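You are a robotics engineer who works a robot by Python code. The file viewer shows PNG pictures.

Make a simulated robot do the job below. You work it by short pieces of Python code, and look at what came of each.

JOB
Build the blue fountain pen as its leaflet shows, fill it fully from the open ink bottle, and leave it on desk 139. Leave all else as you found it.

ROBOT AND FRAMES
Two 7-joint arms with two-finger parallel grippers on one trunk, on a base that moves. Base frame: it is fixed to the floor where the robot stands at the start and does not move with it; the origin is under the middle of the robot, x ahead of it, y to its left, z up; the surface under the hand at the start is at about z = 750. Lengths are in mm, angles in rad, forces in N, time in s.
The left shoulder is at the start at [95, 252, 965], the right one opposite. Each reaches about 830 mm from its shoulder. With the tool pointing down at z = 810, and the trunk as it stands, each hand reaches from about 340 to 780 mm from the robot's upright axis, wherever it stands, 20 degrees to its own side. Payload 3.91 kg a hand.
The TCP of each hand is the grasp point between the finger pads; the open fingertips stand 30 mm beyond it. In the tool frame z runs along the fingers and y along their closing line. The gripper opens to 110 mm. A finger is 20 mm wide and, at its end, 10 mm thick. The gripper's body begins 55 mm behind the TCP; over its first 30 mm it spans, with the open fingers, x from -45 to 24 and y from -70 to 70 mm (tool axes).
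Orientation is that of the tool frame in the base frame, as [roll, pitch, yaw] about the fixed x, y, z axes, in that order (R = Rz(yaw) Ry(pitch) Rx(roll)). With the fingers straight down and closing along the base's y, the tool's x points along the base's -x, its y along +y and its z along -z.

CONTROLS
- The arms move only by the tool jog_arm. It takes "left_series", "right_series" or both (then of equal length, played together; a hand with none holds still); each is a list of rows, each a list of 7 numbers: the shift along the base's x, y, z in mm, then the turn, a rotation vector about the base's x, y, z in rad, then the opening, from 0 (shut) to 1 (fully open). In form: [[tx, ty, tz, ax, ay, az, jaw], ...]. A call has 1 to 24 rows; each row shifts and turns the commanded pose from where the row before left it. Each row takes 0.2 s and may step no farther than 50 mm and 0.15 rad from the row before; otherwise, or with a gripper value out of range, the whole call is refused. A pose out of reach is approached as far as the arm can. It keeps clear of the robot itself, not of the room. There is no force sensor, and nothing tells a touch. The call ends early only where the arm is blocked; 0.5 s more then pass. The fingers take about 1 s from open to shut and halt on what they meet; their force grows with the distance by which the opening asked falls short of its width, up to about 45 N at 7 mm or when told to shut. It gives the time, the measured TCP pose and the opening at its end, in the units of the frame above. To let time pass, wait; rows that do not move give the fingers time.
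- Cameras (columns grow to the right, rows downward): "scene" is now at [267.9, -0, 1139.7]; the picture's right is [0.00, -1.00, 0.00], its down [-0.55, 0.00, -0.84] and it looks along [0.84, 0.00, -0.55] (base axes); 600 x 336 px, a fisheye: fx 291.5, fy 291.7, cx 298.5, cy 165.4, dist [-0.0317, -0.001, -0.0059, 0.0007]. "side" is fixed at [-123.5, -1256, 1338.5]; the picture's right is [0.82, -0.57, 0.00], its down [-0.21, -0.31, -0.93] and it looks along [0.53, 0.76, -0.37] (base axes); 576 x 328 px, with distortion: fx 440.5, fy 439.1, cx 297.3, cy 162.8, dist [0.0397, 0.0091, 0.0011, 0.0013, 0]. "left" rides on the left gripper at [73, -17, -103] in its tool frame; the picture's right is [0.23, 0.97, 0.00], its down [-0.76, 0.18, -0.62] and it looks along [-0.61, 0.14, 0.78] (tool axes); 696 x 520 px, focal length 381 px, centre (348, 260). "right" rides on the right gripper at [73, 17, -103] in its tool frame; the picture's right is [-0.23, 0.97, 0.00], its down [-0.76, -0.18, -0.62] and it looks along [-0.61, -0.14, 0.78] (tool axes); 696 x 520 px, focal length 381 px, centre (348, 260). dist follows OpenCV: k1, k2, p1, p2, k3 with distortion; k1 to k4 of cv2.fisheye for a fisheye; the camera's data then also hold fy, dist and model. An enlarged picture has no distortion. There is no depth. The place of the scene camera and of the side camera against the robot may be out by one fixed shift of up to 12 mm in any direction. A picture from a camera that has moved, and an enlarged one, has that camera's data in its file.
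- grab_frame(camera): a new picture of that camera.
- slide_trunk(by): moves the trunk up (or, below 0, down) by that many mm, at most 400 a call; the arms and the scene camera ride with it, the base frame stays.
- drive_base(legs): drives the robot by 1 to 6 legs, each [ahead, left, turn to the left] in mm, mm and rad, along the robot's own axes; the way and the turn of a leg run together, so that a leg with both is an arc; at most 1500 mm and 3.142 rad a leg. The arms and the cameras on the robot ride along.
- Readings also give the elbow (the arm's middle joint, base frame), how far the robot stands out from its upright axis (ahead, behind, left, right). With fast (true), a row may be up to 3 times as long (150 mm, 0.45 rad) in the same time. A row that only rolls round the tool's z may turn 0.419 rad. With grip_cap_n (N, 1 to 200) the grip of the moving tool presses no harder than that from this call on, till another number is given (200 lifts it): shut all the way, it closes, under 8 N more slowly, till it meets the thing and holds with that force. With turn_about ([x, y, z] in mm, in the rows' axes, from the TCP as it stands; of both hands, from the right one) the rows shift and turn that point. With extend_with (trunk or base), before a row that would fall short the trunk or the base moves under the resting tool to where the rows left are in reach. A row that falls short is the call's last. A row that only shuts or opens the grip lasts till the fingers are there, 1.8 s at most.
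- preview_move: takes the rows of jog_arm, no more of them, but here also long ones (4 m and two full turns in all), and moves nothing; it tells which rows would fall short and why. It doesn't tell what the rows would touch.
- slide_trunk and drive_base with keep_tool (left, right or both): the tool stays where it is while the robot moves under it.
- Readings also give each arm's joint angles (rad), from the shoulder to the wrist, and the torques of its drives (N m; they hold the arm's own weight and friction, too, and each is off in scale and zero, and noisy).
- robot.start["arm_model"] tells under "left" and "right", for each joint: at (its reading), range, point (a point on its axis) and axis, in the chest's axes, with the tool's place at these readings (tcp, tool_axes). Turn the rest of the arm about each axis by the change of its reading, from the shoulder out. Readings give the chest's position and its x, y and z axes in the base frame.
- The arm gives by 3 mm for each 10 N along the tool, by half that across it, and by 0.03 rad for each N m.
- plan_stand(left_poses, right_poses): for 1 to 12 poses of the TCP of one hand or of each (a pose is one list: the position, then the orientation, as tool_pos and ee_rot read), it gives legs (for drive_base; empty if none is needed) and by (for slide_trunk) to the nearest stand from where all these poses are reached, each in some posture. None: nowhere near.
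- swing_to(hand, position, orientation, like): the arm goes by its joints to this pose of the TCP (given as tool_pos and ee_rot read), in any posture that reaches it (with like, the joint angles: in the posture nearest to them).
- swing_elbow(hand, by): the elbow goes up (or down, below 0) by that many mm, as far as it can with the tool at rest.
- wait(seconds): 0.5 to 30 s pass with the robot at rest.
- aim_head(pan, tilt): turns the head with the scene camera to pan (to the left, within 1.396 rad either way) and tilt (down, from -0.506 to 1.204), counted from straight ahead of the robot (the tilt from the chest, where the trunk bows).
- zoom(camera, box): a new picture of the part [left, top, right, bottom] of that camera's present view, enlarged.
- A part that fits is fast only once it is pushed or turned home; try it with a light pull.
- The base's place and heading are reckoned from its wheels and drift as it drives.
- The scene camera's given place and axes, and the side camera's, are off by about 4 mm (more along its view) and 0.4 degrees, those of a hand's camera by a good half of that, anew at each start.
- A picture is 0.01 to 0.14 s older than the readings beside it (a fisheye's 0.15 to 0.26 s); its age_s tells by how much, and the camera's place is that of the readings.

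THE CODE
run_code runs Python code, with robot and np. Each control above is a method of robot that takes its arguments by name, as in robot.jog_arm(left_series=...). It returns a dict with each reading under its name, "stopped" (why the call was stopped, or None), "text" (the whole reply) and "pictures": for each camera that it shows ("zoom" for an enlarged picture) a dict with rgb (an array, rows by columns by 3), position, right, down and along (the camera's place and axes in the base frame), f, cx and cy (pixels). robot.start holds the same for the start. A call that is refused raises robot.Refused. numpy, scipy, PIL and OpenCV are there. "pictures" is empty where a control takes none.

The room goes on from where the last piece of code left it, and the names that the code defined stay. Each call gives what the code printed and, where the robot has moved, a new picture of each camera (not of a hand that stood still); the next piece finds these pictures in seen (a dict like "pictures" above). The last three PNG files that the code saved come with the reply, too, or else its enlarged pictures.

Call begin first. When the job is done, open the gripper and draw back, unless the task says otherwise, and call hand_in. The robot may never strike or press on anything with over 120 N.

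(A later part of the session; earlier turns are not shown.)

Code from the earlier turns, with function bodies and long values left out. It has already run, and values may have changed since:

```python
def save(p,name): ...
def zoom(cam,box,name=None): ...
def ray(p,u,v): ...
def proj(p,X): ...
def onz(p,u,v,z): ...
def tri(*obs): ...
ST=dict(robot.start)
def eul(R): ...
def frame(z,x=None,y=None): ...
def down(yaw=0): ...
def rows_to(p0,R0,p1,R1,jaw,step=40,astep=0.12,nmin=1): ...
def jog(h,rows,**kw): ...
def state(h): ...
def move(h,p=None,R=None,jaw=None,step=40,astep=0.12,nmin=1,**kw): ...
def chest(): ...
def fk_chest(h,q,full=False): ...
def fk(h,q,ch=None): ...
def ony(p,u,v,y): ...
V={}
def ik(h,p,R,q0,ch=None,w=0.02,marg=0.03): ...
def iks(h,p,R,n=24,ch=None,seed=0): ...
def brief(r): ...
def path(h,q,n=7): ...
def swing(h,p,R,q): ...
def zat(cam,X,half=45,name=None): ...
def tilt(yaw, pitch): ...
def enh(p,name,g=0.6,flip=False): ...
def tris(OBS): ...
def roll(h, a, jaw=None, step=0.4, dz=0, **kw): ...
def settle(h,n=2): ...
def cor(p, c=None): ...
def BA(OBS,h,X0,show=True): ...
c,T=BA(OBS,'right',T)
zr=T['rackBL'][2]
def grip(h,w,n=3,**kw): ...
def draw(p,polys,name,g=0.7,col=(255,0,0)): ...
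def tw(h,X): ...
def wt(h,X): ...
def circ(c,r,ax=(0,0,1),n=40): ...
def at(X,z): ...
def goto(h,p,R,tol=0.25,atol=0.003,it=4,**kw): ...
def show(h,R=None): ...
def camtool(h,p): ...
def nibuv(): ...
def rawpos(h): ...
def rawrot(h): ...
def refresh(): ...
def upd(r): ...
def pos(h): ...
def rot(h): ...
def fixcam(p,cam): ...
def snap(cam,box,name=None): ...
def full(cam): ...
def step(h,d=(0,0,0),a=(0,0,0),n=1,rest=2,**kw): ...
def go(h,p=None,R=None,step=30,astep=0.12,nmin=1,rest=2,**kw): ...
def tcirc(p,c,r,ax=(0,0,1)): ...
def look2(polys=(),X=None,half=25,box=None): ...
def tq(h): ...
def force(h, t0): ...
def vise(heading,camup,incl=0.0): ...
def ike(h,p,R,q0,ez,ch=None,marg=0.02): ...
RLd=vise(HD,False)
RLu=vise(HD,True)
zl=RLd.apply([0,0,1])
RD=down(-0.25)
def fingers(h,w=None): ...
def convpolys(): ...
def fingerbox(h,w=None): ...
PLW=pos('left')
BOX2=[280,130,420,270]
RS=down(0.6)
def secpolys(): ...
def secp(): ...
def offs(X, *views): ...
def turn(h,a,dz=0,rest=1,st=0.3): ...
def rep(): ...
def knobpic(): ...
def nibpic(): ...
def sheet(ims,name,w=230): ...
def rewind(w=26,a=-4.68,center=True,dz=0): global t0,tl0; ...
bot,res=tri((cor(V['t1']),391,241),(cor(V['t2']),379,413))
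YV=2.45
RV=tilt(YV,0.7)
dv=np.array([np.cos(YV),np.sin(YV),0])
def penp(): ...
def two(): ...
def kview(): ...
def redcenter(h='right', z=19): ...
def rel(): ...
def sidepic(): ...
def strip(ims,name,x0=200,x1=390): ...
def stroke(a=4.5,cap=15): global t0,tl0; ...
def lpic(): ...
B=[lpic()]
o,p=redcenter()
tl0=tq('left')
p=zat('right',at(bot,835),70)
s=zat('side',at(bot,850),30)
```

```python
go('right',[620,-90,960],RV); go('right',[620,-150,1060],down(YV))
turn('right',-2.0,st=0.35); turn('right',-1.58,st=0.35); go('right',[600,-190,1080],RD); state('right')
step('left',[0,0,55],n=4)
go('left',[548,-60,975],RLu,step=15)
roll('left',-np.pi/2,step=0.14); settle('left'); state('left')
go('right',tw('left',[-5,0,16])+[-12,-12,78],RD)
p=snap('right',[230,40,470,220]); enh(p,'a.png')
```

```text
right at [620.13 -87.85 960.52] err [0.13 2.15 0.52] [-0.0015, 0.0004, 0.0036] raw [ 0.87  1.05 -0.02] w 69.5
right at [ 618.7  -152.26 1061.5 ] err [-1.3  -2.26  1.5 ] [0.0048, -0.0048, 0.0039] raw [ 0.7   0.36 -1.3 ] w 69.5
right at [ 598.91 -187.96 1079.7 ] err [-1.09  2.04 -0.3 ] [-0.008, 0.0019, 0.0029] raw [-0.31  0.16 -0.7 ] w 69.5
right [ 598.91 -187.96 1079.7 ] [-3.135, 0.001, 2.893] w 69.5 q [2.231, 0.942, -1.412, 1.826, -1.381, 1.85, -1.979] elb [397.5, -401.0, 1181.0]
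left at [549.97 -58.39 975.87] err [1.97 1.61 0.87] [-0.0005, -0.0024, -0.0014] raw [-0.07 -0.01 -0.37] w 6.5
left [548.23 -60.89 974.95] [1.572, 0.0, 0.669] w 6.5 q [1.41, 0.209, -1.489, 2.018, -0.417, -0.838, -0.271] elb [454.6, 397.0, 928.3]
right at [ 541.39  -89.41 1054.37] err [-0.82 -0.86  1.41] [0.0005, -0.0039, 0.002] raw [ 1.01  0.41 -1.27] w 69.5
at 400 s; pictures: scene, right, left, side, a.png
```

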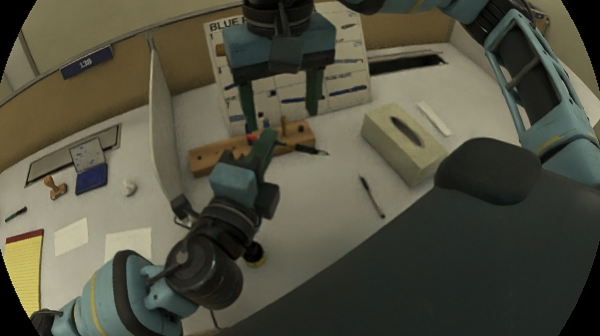

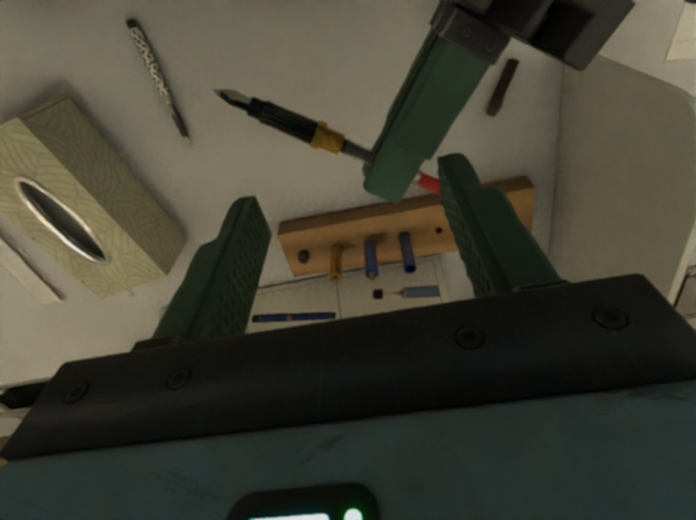

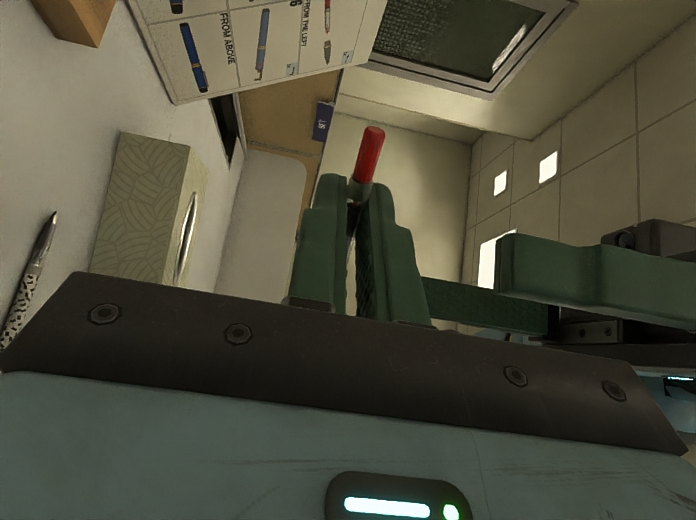

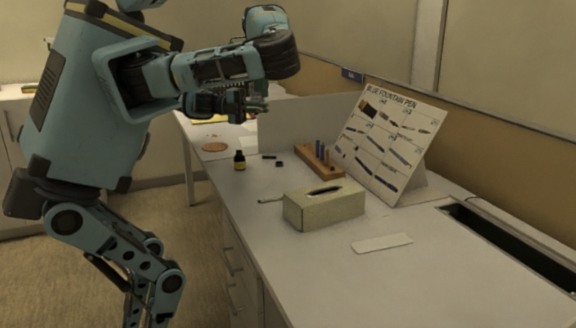

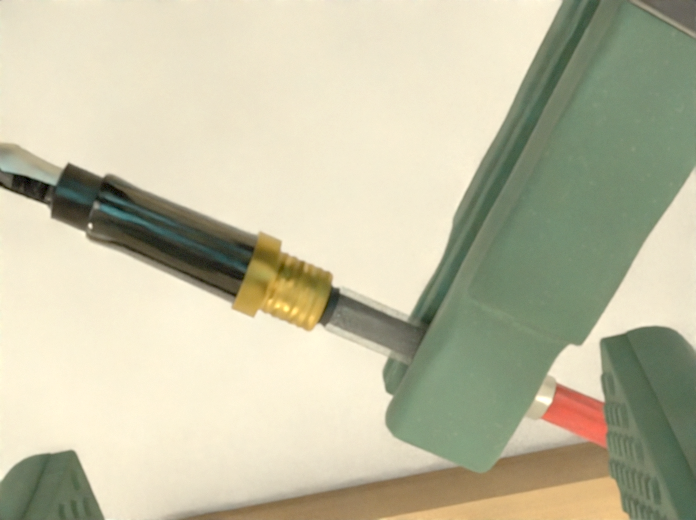

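```python
go('right',[600,-150,1100],RD)
roll('left',-np.pi/2,step=0.14); go('left',PLW,RLd,step=15); state('left')
CL=np.array([-35.5,0,16.5])
def rel(): return tw('right',[0,0,49.5])-tw('left',CL)
grip('right',30,n=1)
go('right',tw('left',CL)+[0,0,49.5+55],RS)
p=snap('right',[280,80,420,200]); draw(p,[circ(tw('left',CL+[x,0,0]),r) for x,r in((8.5,5.2),(-5.3,6.6),(-31,5.3))],'a.png',col=None)
enh(zat('scene',tw('left',CL)+[0,0,10],20),'b.png')
```

```text
right at [ 601.   -151.6  1097.73] err [ 1.   -1.6  -2.27] [0.0078, 0.0094, -0.0075] raw [-1.2   0.9   0.37] w 69.5
left at [551.02 -46.43 946.77] err [ 2.51  0.06 -0.96] [0.0008, 0.0014, -0.0011] raw [0.98 0.53 0.33] w 6.5
left [551.02 -46.43 946.77] [3.056, 1.57, 2.154] w 6.5 q [0.853, 0.099, -1.028, 2.002, -0.15, -0.586, 0.494] elb [322.0, 362.5, 820.9]
right width 29.7 [ 601.4  -150.8  1098.19]
right at [ 560.14  -60.68 1087.36] err [-0.72 -1.42 -0.3 ] [-0.0035, -0.0009, 0.0079] raw [-0.14 -1.42  1.04] w 29.7
at 410 s; pictures: scene, right, left, side, a.png, b.png
```

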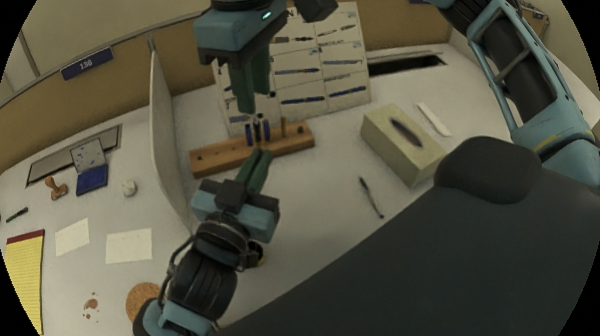

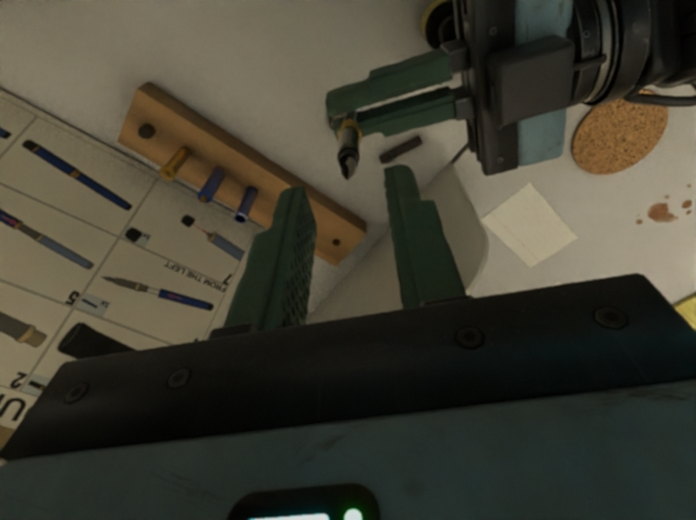

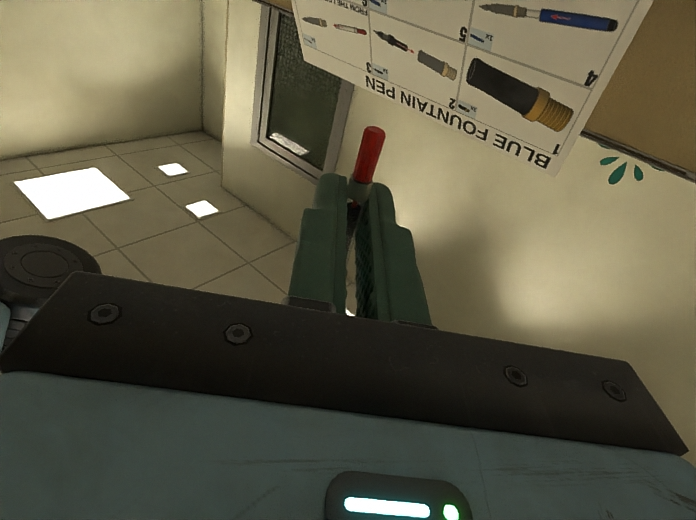

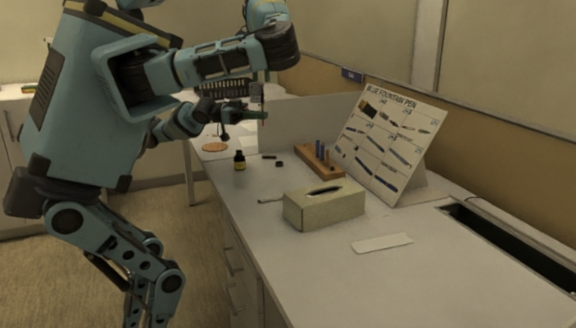

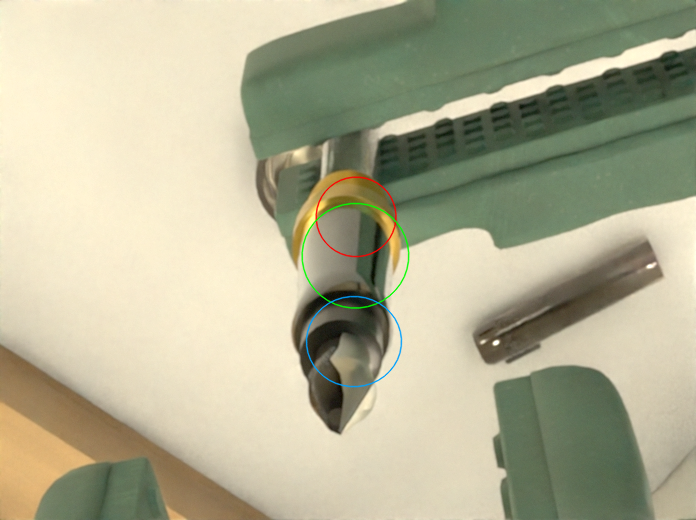

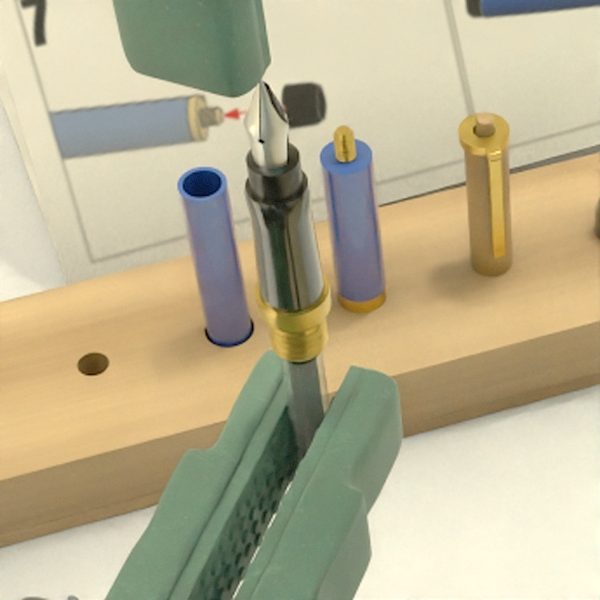

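```python
r=upd(robot.swing_elbow(hand='left',by=150)); brief(r); state('left')
CL=np.array([-35.5,0,17.6])
go('right',tw('left',CL)+[0,0,49.5+10],RS,step=15)
go('right',tw('left',CL)+[0,0,49.5-8.5],RS,step=7); print(rel())
p=snap('right',BOX2); draw(p,[circ(tw('right',[0,0,z]),r) for z,r in((49.5,5.2),(35.7,6.6),(10,5.3))],'a.png',col=None)
enh(zat('scene',tw('left',CL)+[0,0,10],20),'b.png')
```

```text
left [550.55 -46.05 947.01] [-2.583, 1.568, 2.8] w 6.5 q [1.576, 0.251, -1.714, 2.004, -0.552, -0.897, 1.609] elb [477.5, 406.1, 973.3]
right at [ 561.19  -60.64 1042.8 ] err [-0.31 -0.75  0.82] [0.0004, 0.0043, -0.0022] raw [2.11 0.74 0.2 ] w 29.7
right at [ 559.73  -61.46 1022.19] err [ 0.08 -0.85 -0.76] [0.0023, -0.0056, -0.0035] raw [1.47 0.06 0.71] w 29.7
[ 0.25 -0.67 -9.2 ]
at 414 s; pictures: scene, right, side, a.png, b.png
```

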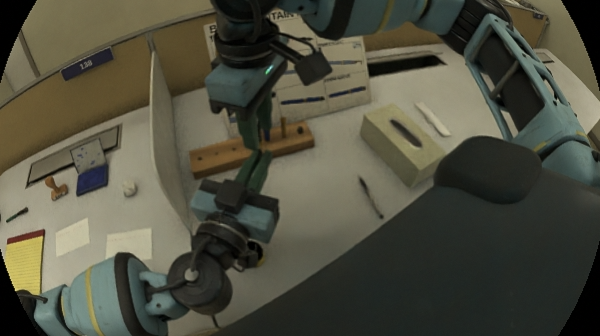

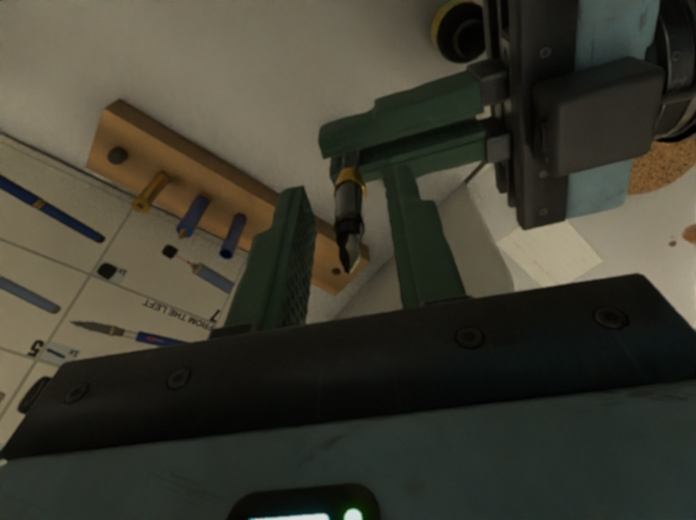

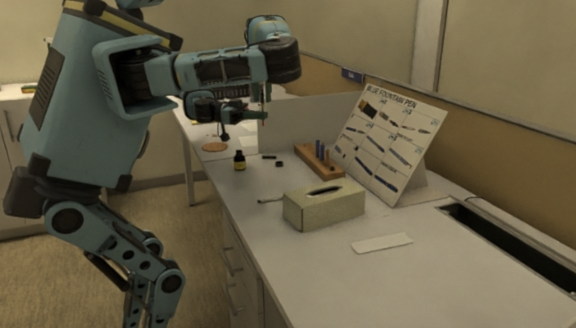

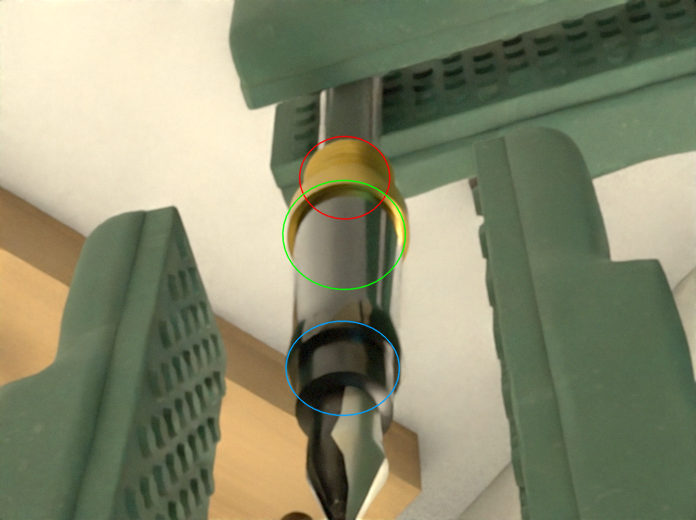

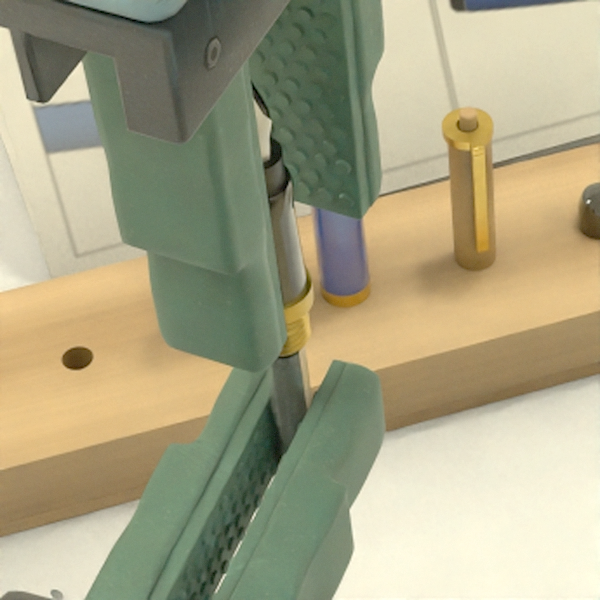

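```python
step('right',RS.apply([-0.4,0.3,-0.5]))
grip('right',0,n=2,grip_cap_n=38)
grip('left',45,n=2)
step('left',-zl*35,n=3)
p=zat('left',tw('right',[0,0,78]),75); V['x1']=p
draw(p,[circ(tw('right',[0,0,z]),r) for z,r in((49.5,5.2),(109.5,3.3))],'a.png',0.6,col=None); enh(zat('left',tw('right',[0,0,72]),45),'b.png',0.6)
p=snap('right',[290,100,410,230]); draw(p,[circ(tw('right',[0,0,z]),r) for z,r in((49.5,5.2),(109.5,3.3))],'c.png',col=None)
```

```text
right width 10.5 [ 559.35  -59.18 1023.48]
left width 45.3 [548.42 -46.84 946.14]
at 418 s; pictures: scene, right, left, side, a.png, b.png, c.png
```

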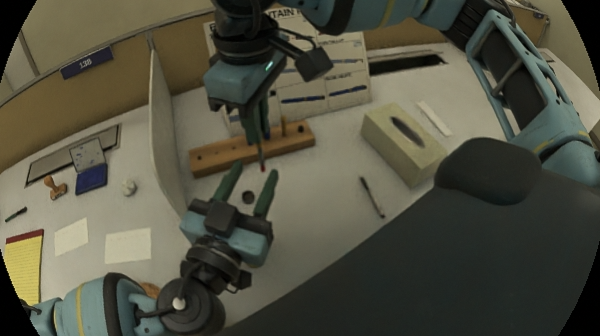

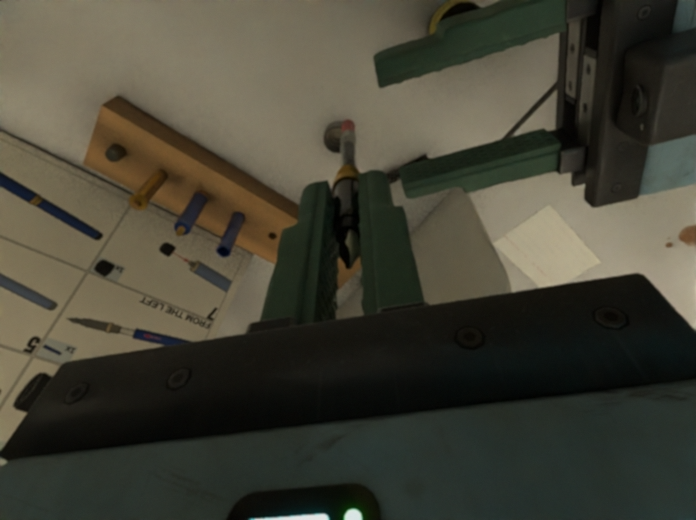

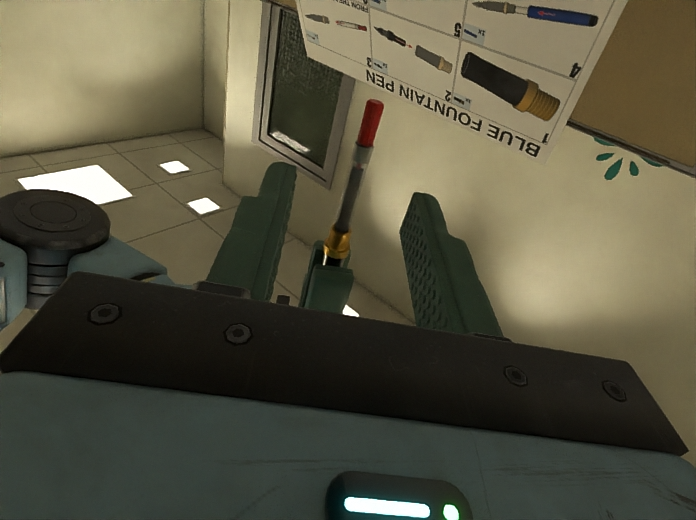

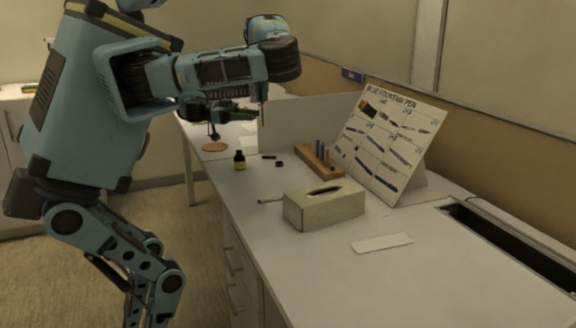

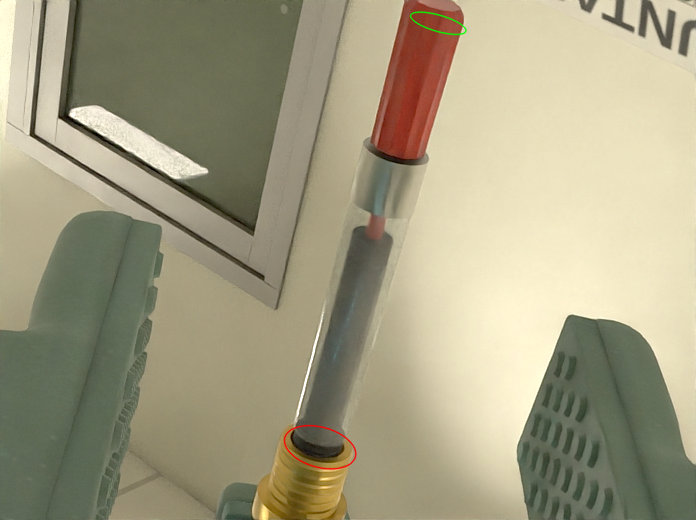

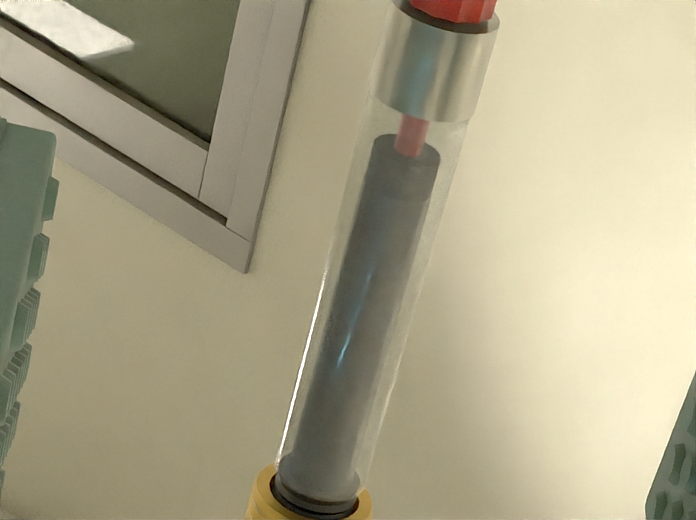

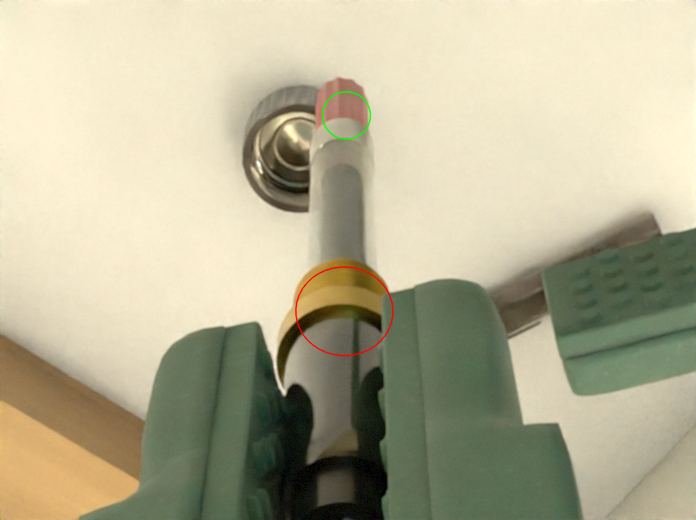

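```python
step('left',-zl*30,n=2)
bar=T['bar']+np.array([-2.5,-0.2,0]); RA=down(0.0)
go('right',[660,-100,1020],RA,step=25)
go('right',at(bar,975),RA,step=20); go('right',at(bar,960),RA,step=10); state('right')
r=upd(robot.aim_head(pan=-0.5,tilt=0.8))
def barp(): return [circ(bar,6.5),circ(tw('right',[0.3,-0.5,112]),3.3),circ(at(bar,zr),7)]
p=snap('right',[290,70,410,190]); V['y1']=p; draw(p,barp(),'a.png',col=None)
enh(zat('scene',at(bar,850),20),'b.png'); enh(zat('side',at(bar,850),20),'c.png')
```

```text
right at [ 661.67  -99.38 1020.07] err [1.67 0.62 0.07] [0.0035, 0.0001, -0.0011] raw [-1.07  0.18 -1.47] w 10.4
right at [ 737.48 -115.87  976.54] err [-3.83  0.24  1.54] [0.0042, 0.0, -0.0002] raw [0.62 0.77 0.16] w 10.4
right at [ 742.89 -115.67  958.83] err [ 1.58  0.44 -1.17] [-0.0033, 0.0055, 0.0014] raw [ 1.01 -2.23 -0.03] w 10.4
right [ 742.89 -115.67  958.83] [-3.138, -0.008, 3.141] w 10.4 q [2.093, 0.511, -1.578, 1.201, -1.541, 1.602, -2.456] elb [488.9, -286.6, 1141.2]
at 425 s; pictures: scene, right, left, side, a.png, b.png, c.png
```

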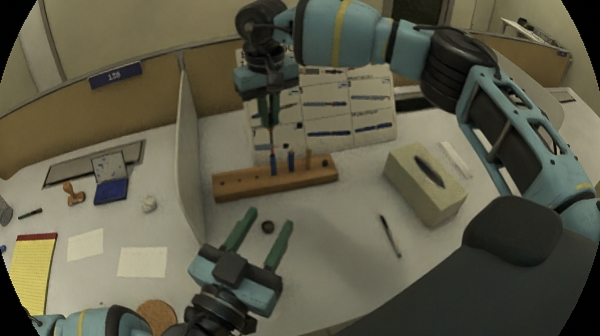

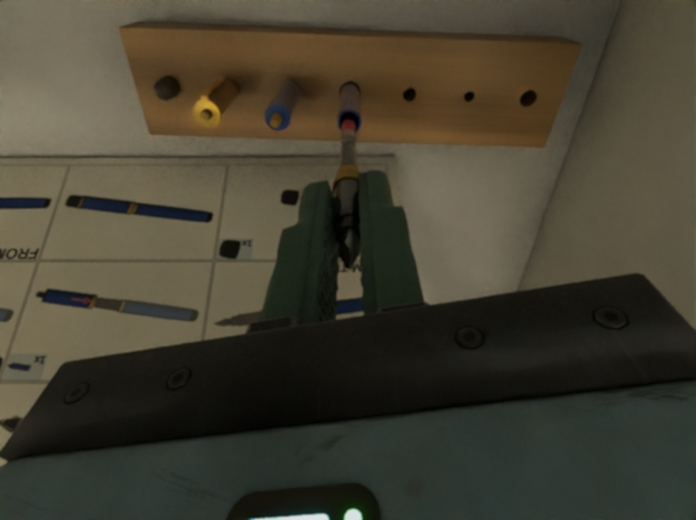

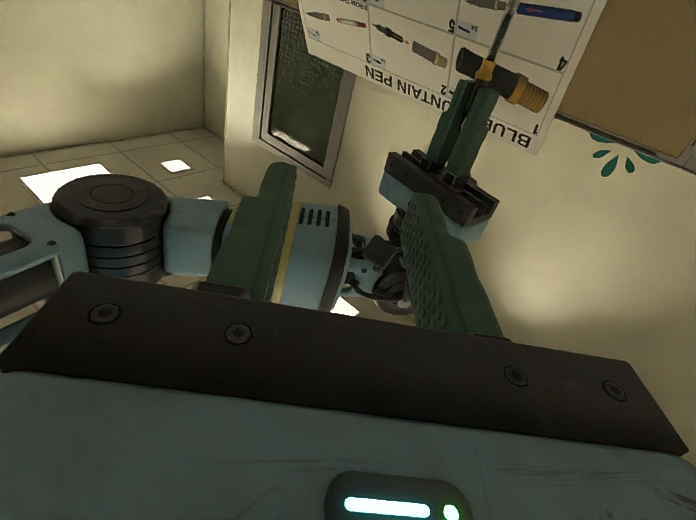

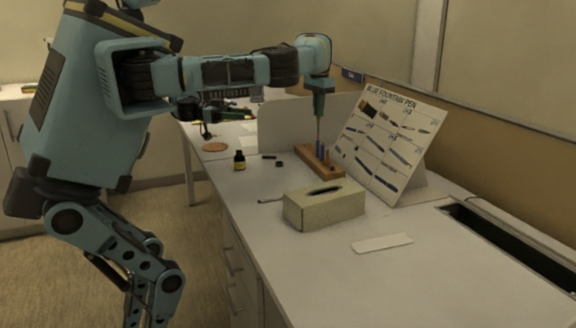

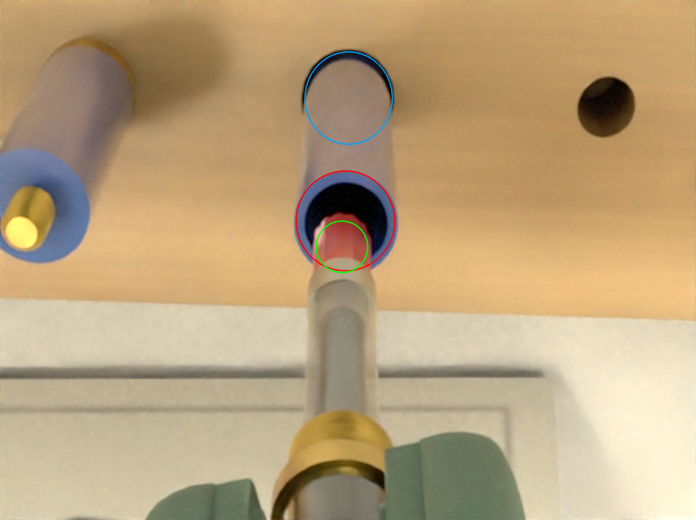

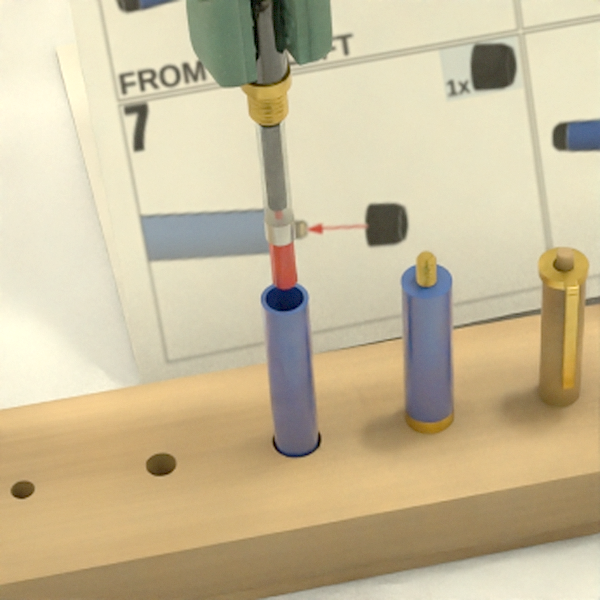

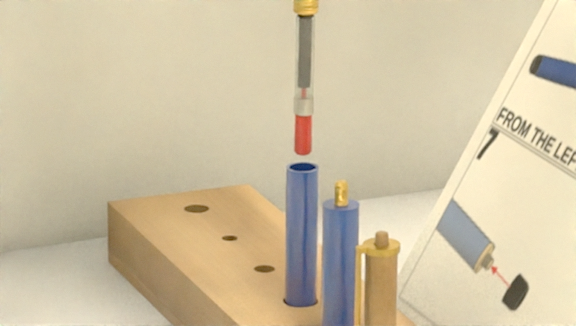

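```python
t0=tq('right')
step('right',[-0.3,0.5,-14],n=4); print(pos('right'),force('right',t0))
for i in range(3):
    step('right',[0,0,-17],n=4); f=force('right',t0); print(pos('right'),f)
    if f[2]>7: break
t0=tq('right')
def barp(): return [circ(bar,6.5),circ(tw('right',[0.2,-0.1,50.2]),5.2)]
def bview():
    p=snap('right',[290,115,410,215]); draw(p,barp(),'a.png',col=None)
    enh(zat('scene',at(bar,840),16),'b.png'); enh(zat('side',at(bar,840),14),'c.png')
bview()
```

```text
[ 741.96 -114.87  943.22] [ 2.62  1.19 -1.75]
[ 742.42 -115.7   926.57] [ 2.94  1.25 -1.15]
[ 742.92 -115.59  910.84] [ 1.74  0.02 -0.36]
[ 742.94 -114.43  893.04] [ 6.03  1.81 -3.23]
at 430 s; pictures: scene, right, left, side, a.png, b.png, c.png
```

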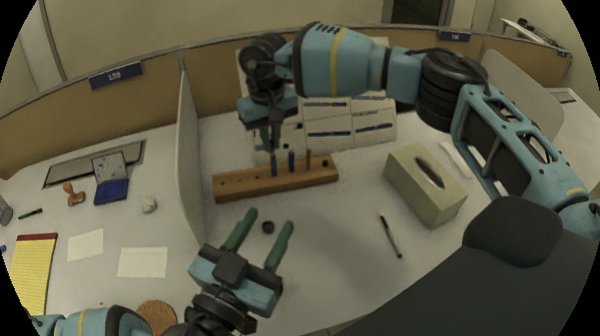

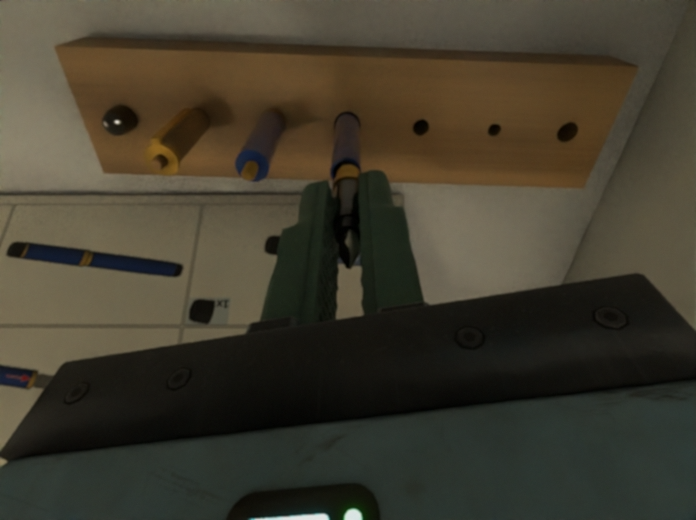

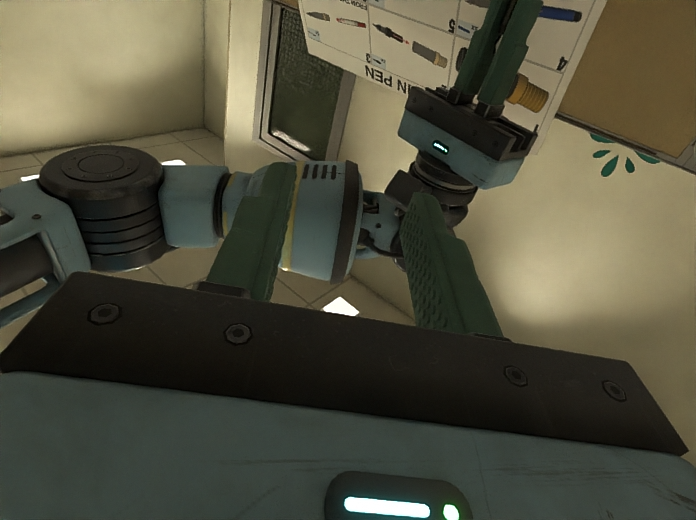

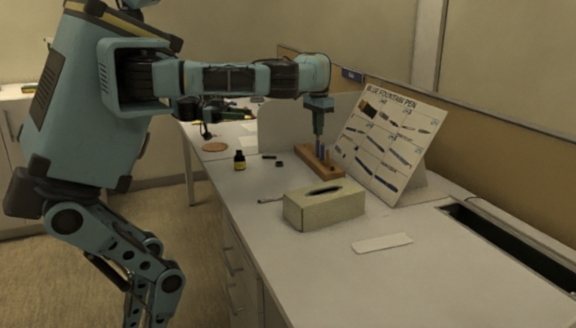

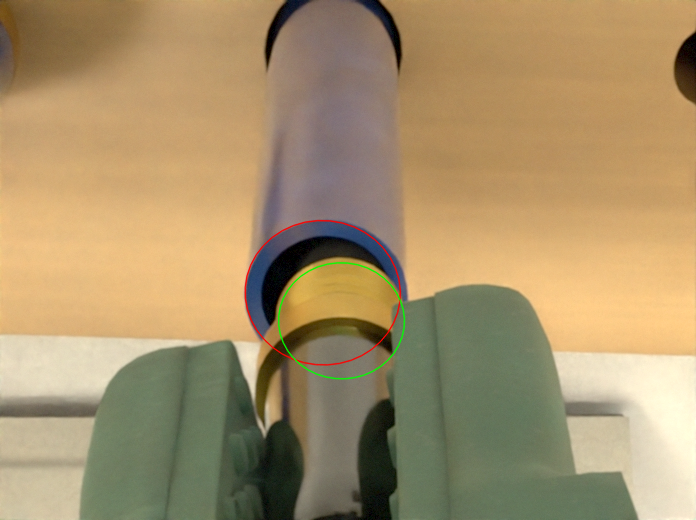

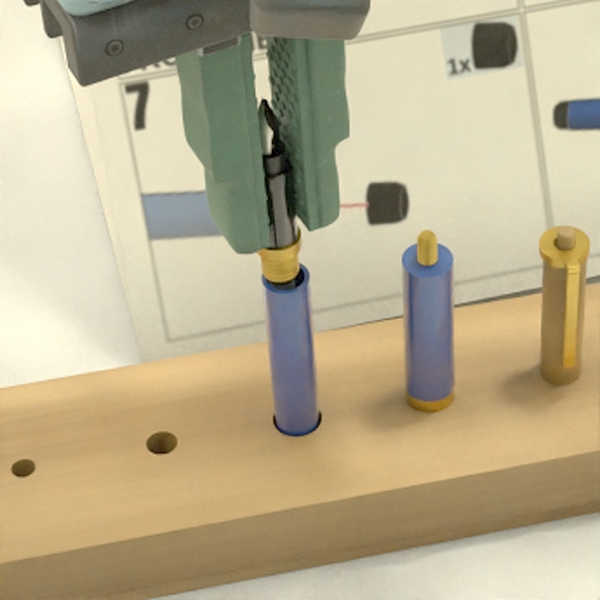

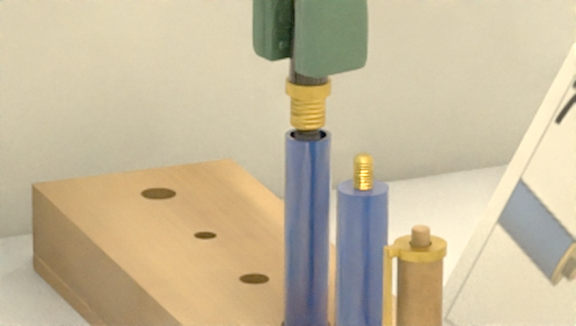

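```python
step('right',[-0.9,-1.0,-1.0]); print(pos('right')); t0=tq('right')
for i in range(8):
    step('right',[0,0,-1.5]); f=force('right',t0); print(pos('right'),f)
    if f[2]>4: break
bview()
```

```text
[ 741.37 -116.37  891.35]
[ 742.19 -116.45  890.18] [ 2.51 -0.14 -1.67]
[ 742.04 -116.19  889.1 ] [ 0.81 -0.42 -0.67]
[ 741.79 -116.91  888.55] [ 0.47 -0.23 -0.69]
[ 740.76 -117.18  886.04] [ 2.68  0.9  -1.84]
[ 740.83 -116.26  884.99] [ 4.72  1.1  -0.49]
[ 741.33 -116.2   885.21] [ 1.69 -0.17  3.14]
[ 741.4  -116.4   884.85] [ 1.29 -0.38  6.66]
at 436 s; pictures: scene, right, left, side, a.png, b.png, c.png
```

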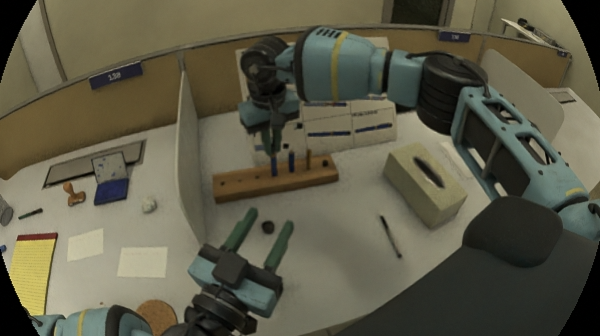

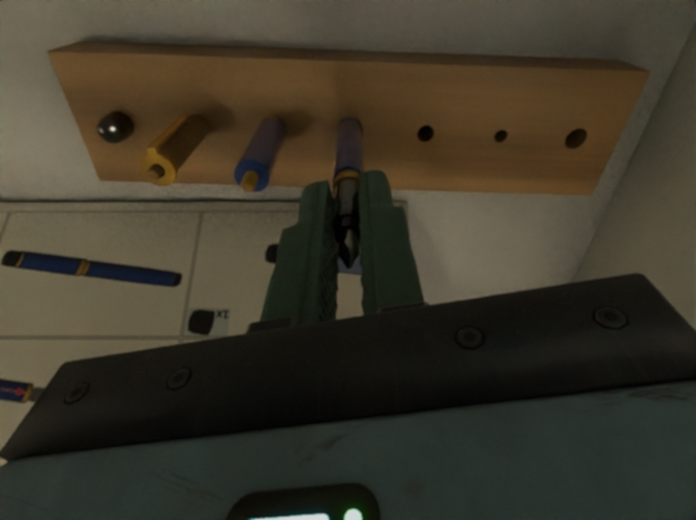

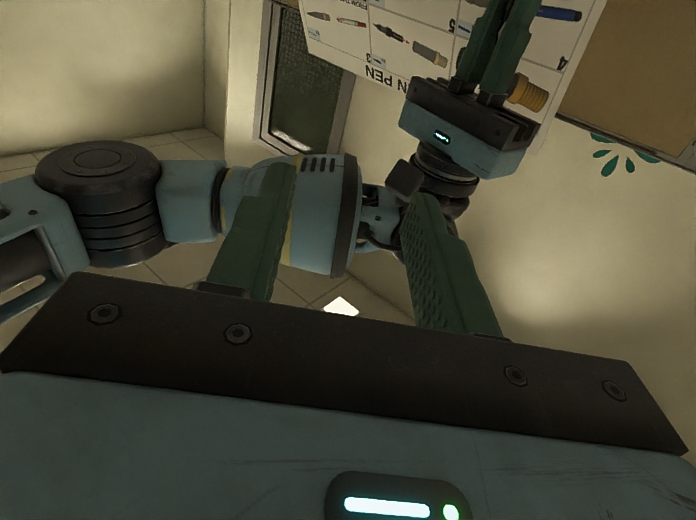

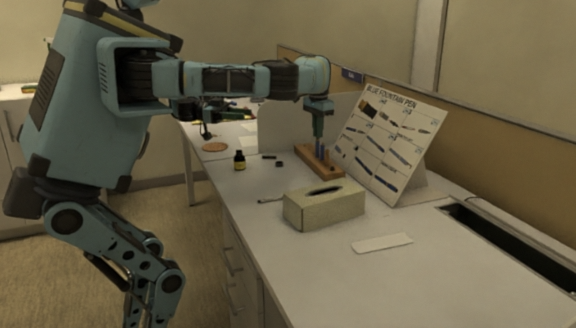

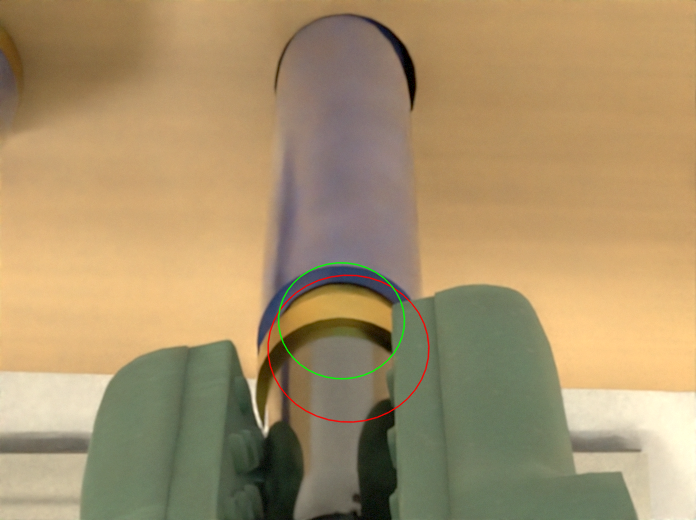

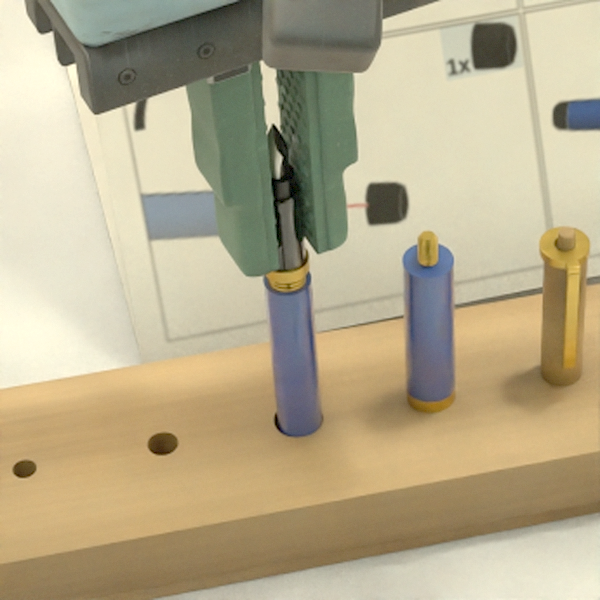

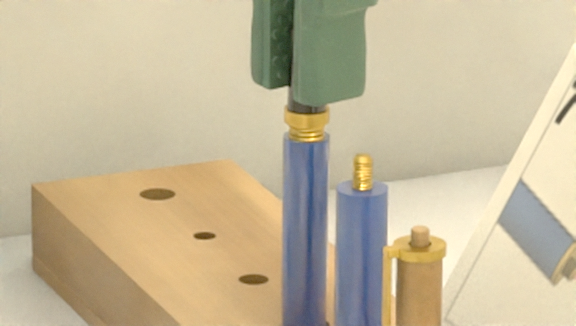

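```python
def repr_(): print('q7',ST['right_joint angles'][6],pos('right'),'F',force('right',t0),'t',tq('right')[4:],ST['right_width'])
step('right',[0.5,0.4,0]); repr_()
A=[zat('side',at(bar,840),10)['rgb']]
for i in range(6):
    turn('right',0.78,dz=0.2); repr_()
    if i%2: A.append(zat('side',at(bar,840),10)['rgb'])
strip(A,'a.png',200,430)
```

```text
q7 -2.456 [ 741.87 -115.61  885.16] F [ 1.47 -0.62  5.09] t [ 0.08 -0.31 -0.01] 10.4
q7 -1.676 [ 743.21 -116.48  886.13] F [ 1.41 -1.01  3.83] t [ 0.26 -0.5   0.02] 10.4
q7 -0.892 [ 742.75 -115.98  885.93] F [ 3.21 -0.41  1.97] t [ 0.11 -0.55  0.02] 10.4
q7 -0.11 [ 742.08 -116.22  886.03] F [ 4.73 -0.24  2.46] t [ 0.1  -0.38  0.02] 10.4
q7 0.679 [ 740.87 -117.58  884.47] F [ 1.23 -1.11  5.6 ] t [-0.03 -0.12  0.02] 10.4
q7 1.447 [ 741.84 -117.75  883.88] F [-1.02  0.09  7.58] t [-0.27 -0.43  0.03] 10.4
q7 2.229 [ 742.52 -116.13  884.02] F [-1.06 -0.64  6.34] t [-0.16 -0.16  0.02] 10.4
at 443 s; pictures: scene, right, left, side, a.png
```

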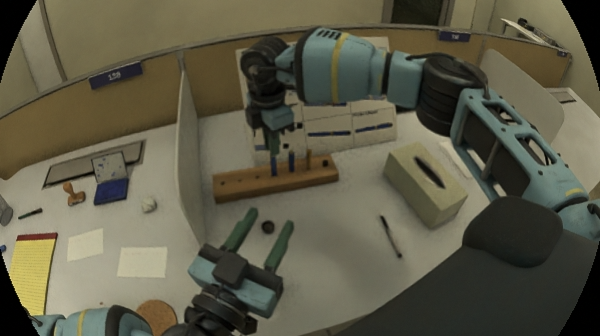

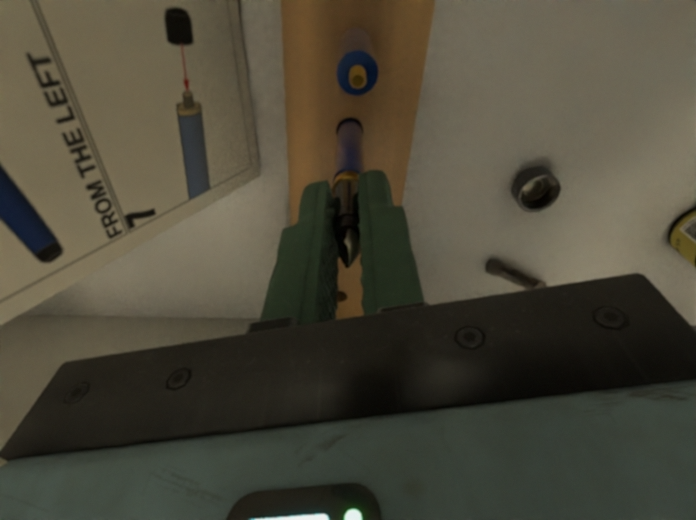

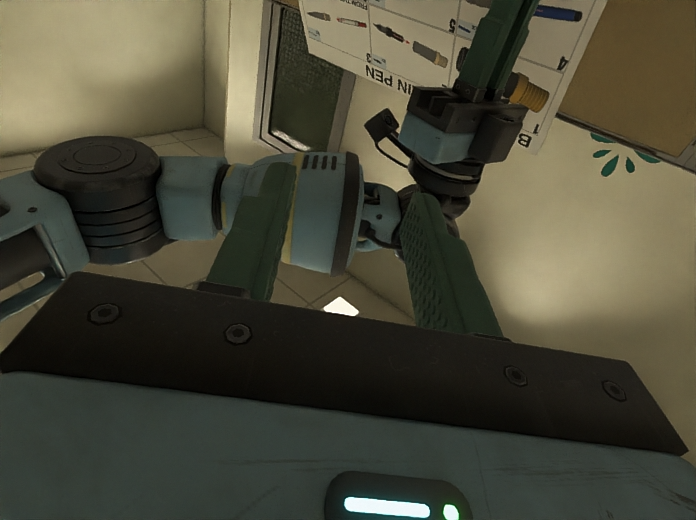

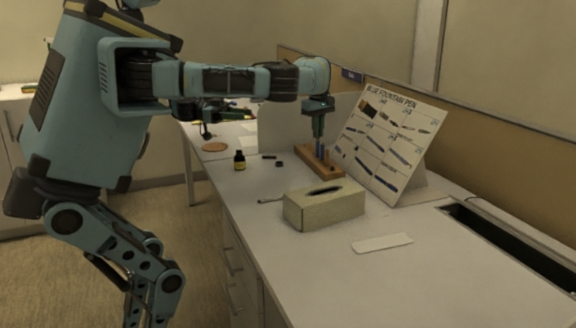

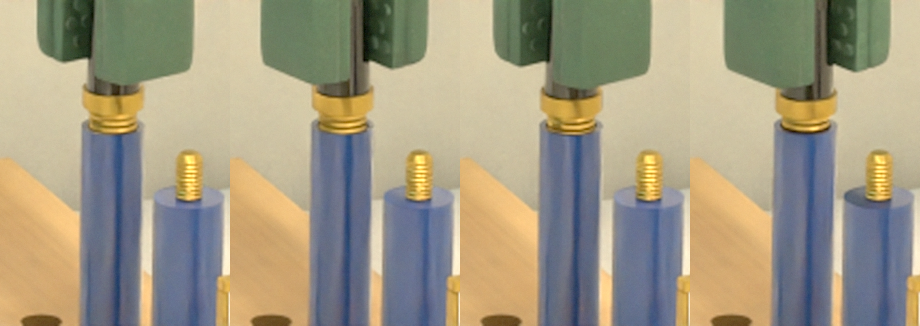

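```python
A=[zat('side',at(bar,840),10)['rgb']]
step('right',[0,0,11],n=5); repr_(); A.append(zat('side',at(bar,840),10)['rgb'])
step('right',[0,0,-10],n=5); repr_(); A.append(zat('side',at(bar,840),10)['rgb'])
strip(A,'a.png',200,430)
```

```text
q7 2.238 [ 741.69 -115.01  890.92] F [ 2.99  0.3  -2.03] t [ 0.03 -0.14 -0.02] 10.4
q7 2.234 [ 742.46 -116.04  884.22] F [ 2.07 -0.1   3.8 ] t [-0.04 -0.15 -0.02] 10.4
at 446 s; pictures: scene, left, side, a.png
```

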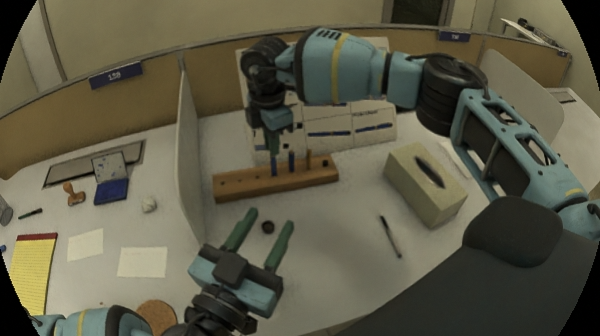

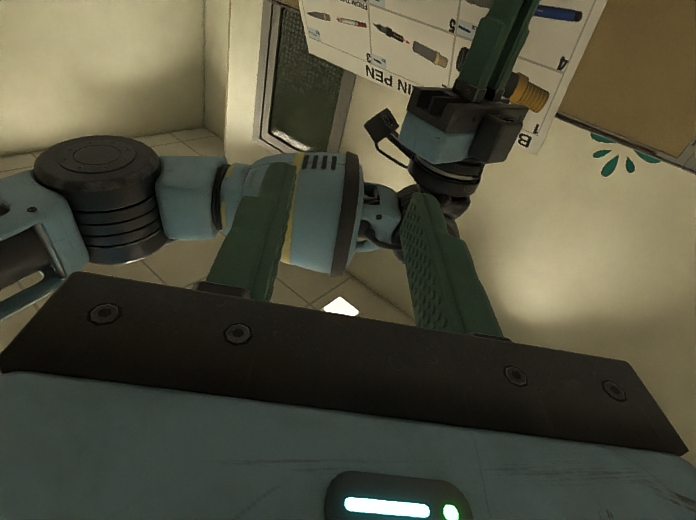

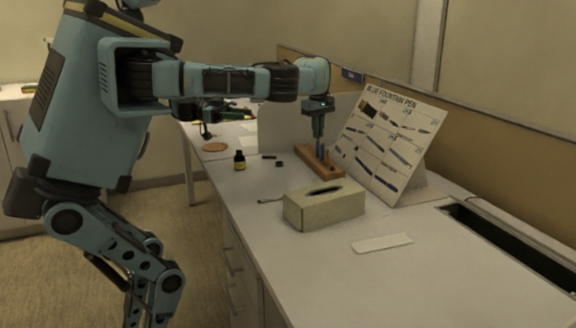

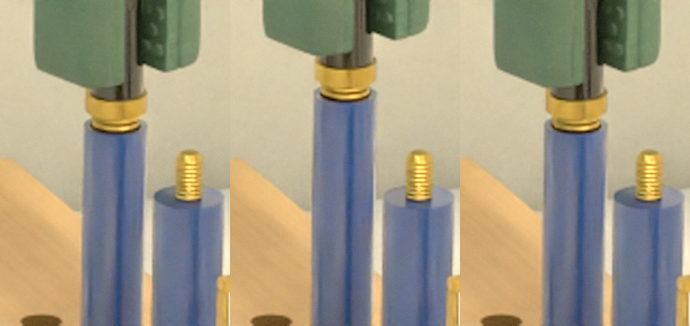

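```python
step('right',[0,0,2]); P0=pos('right')
grip('right',26,n=2); turn('right',-4.68,rest=2,st=0.4); repr_()
p=snap('right',BOX2); draw(p,[circ(tw('right',[0,0,z]),r) for z,r in((36.4,6.6),(10.7,5.3))],'b.png',col=None)
enh(zat('side',at(bar,855),14),'c.png')
```

```text
right width 26.6 [ 742.37 -114.95  883.75]
q7 -2.443 [ 743.69 -118.13  883.27] F [-1.82 -0.93  1.02] t [-0.07 -0.09  0.03] 26.6
at 450 s; pictures: scene, right, left, side, b.png, c.png
```

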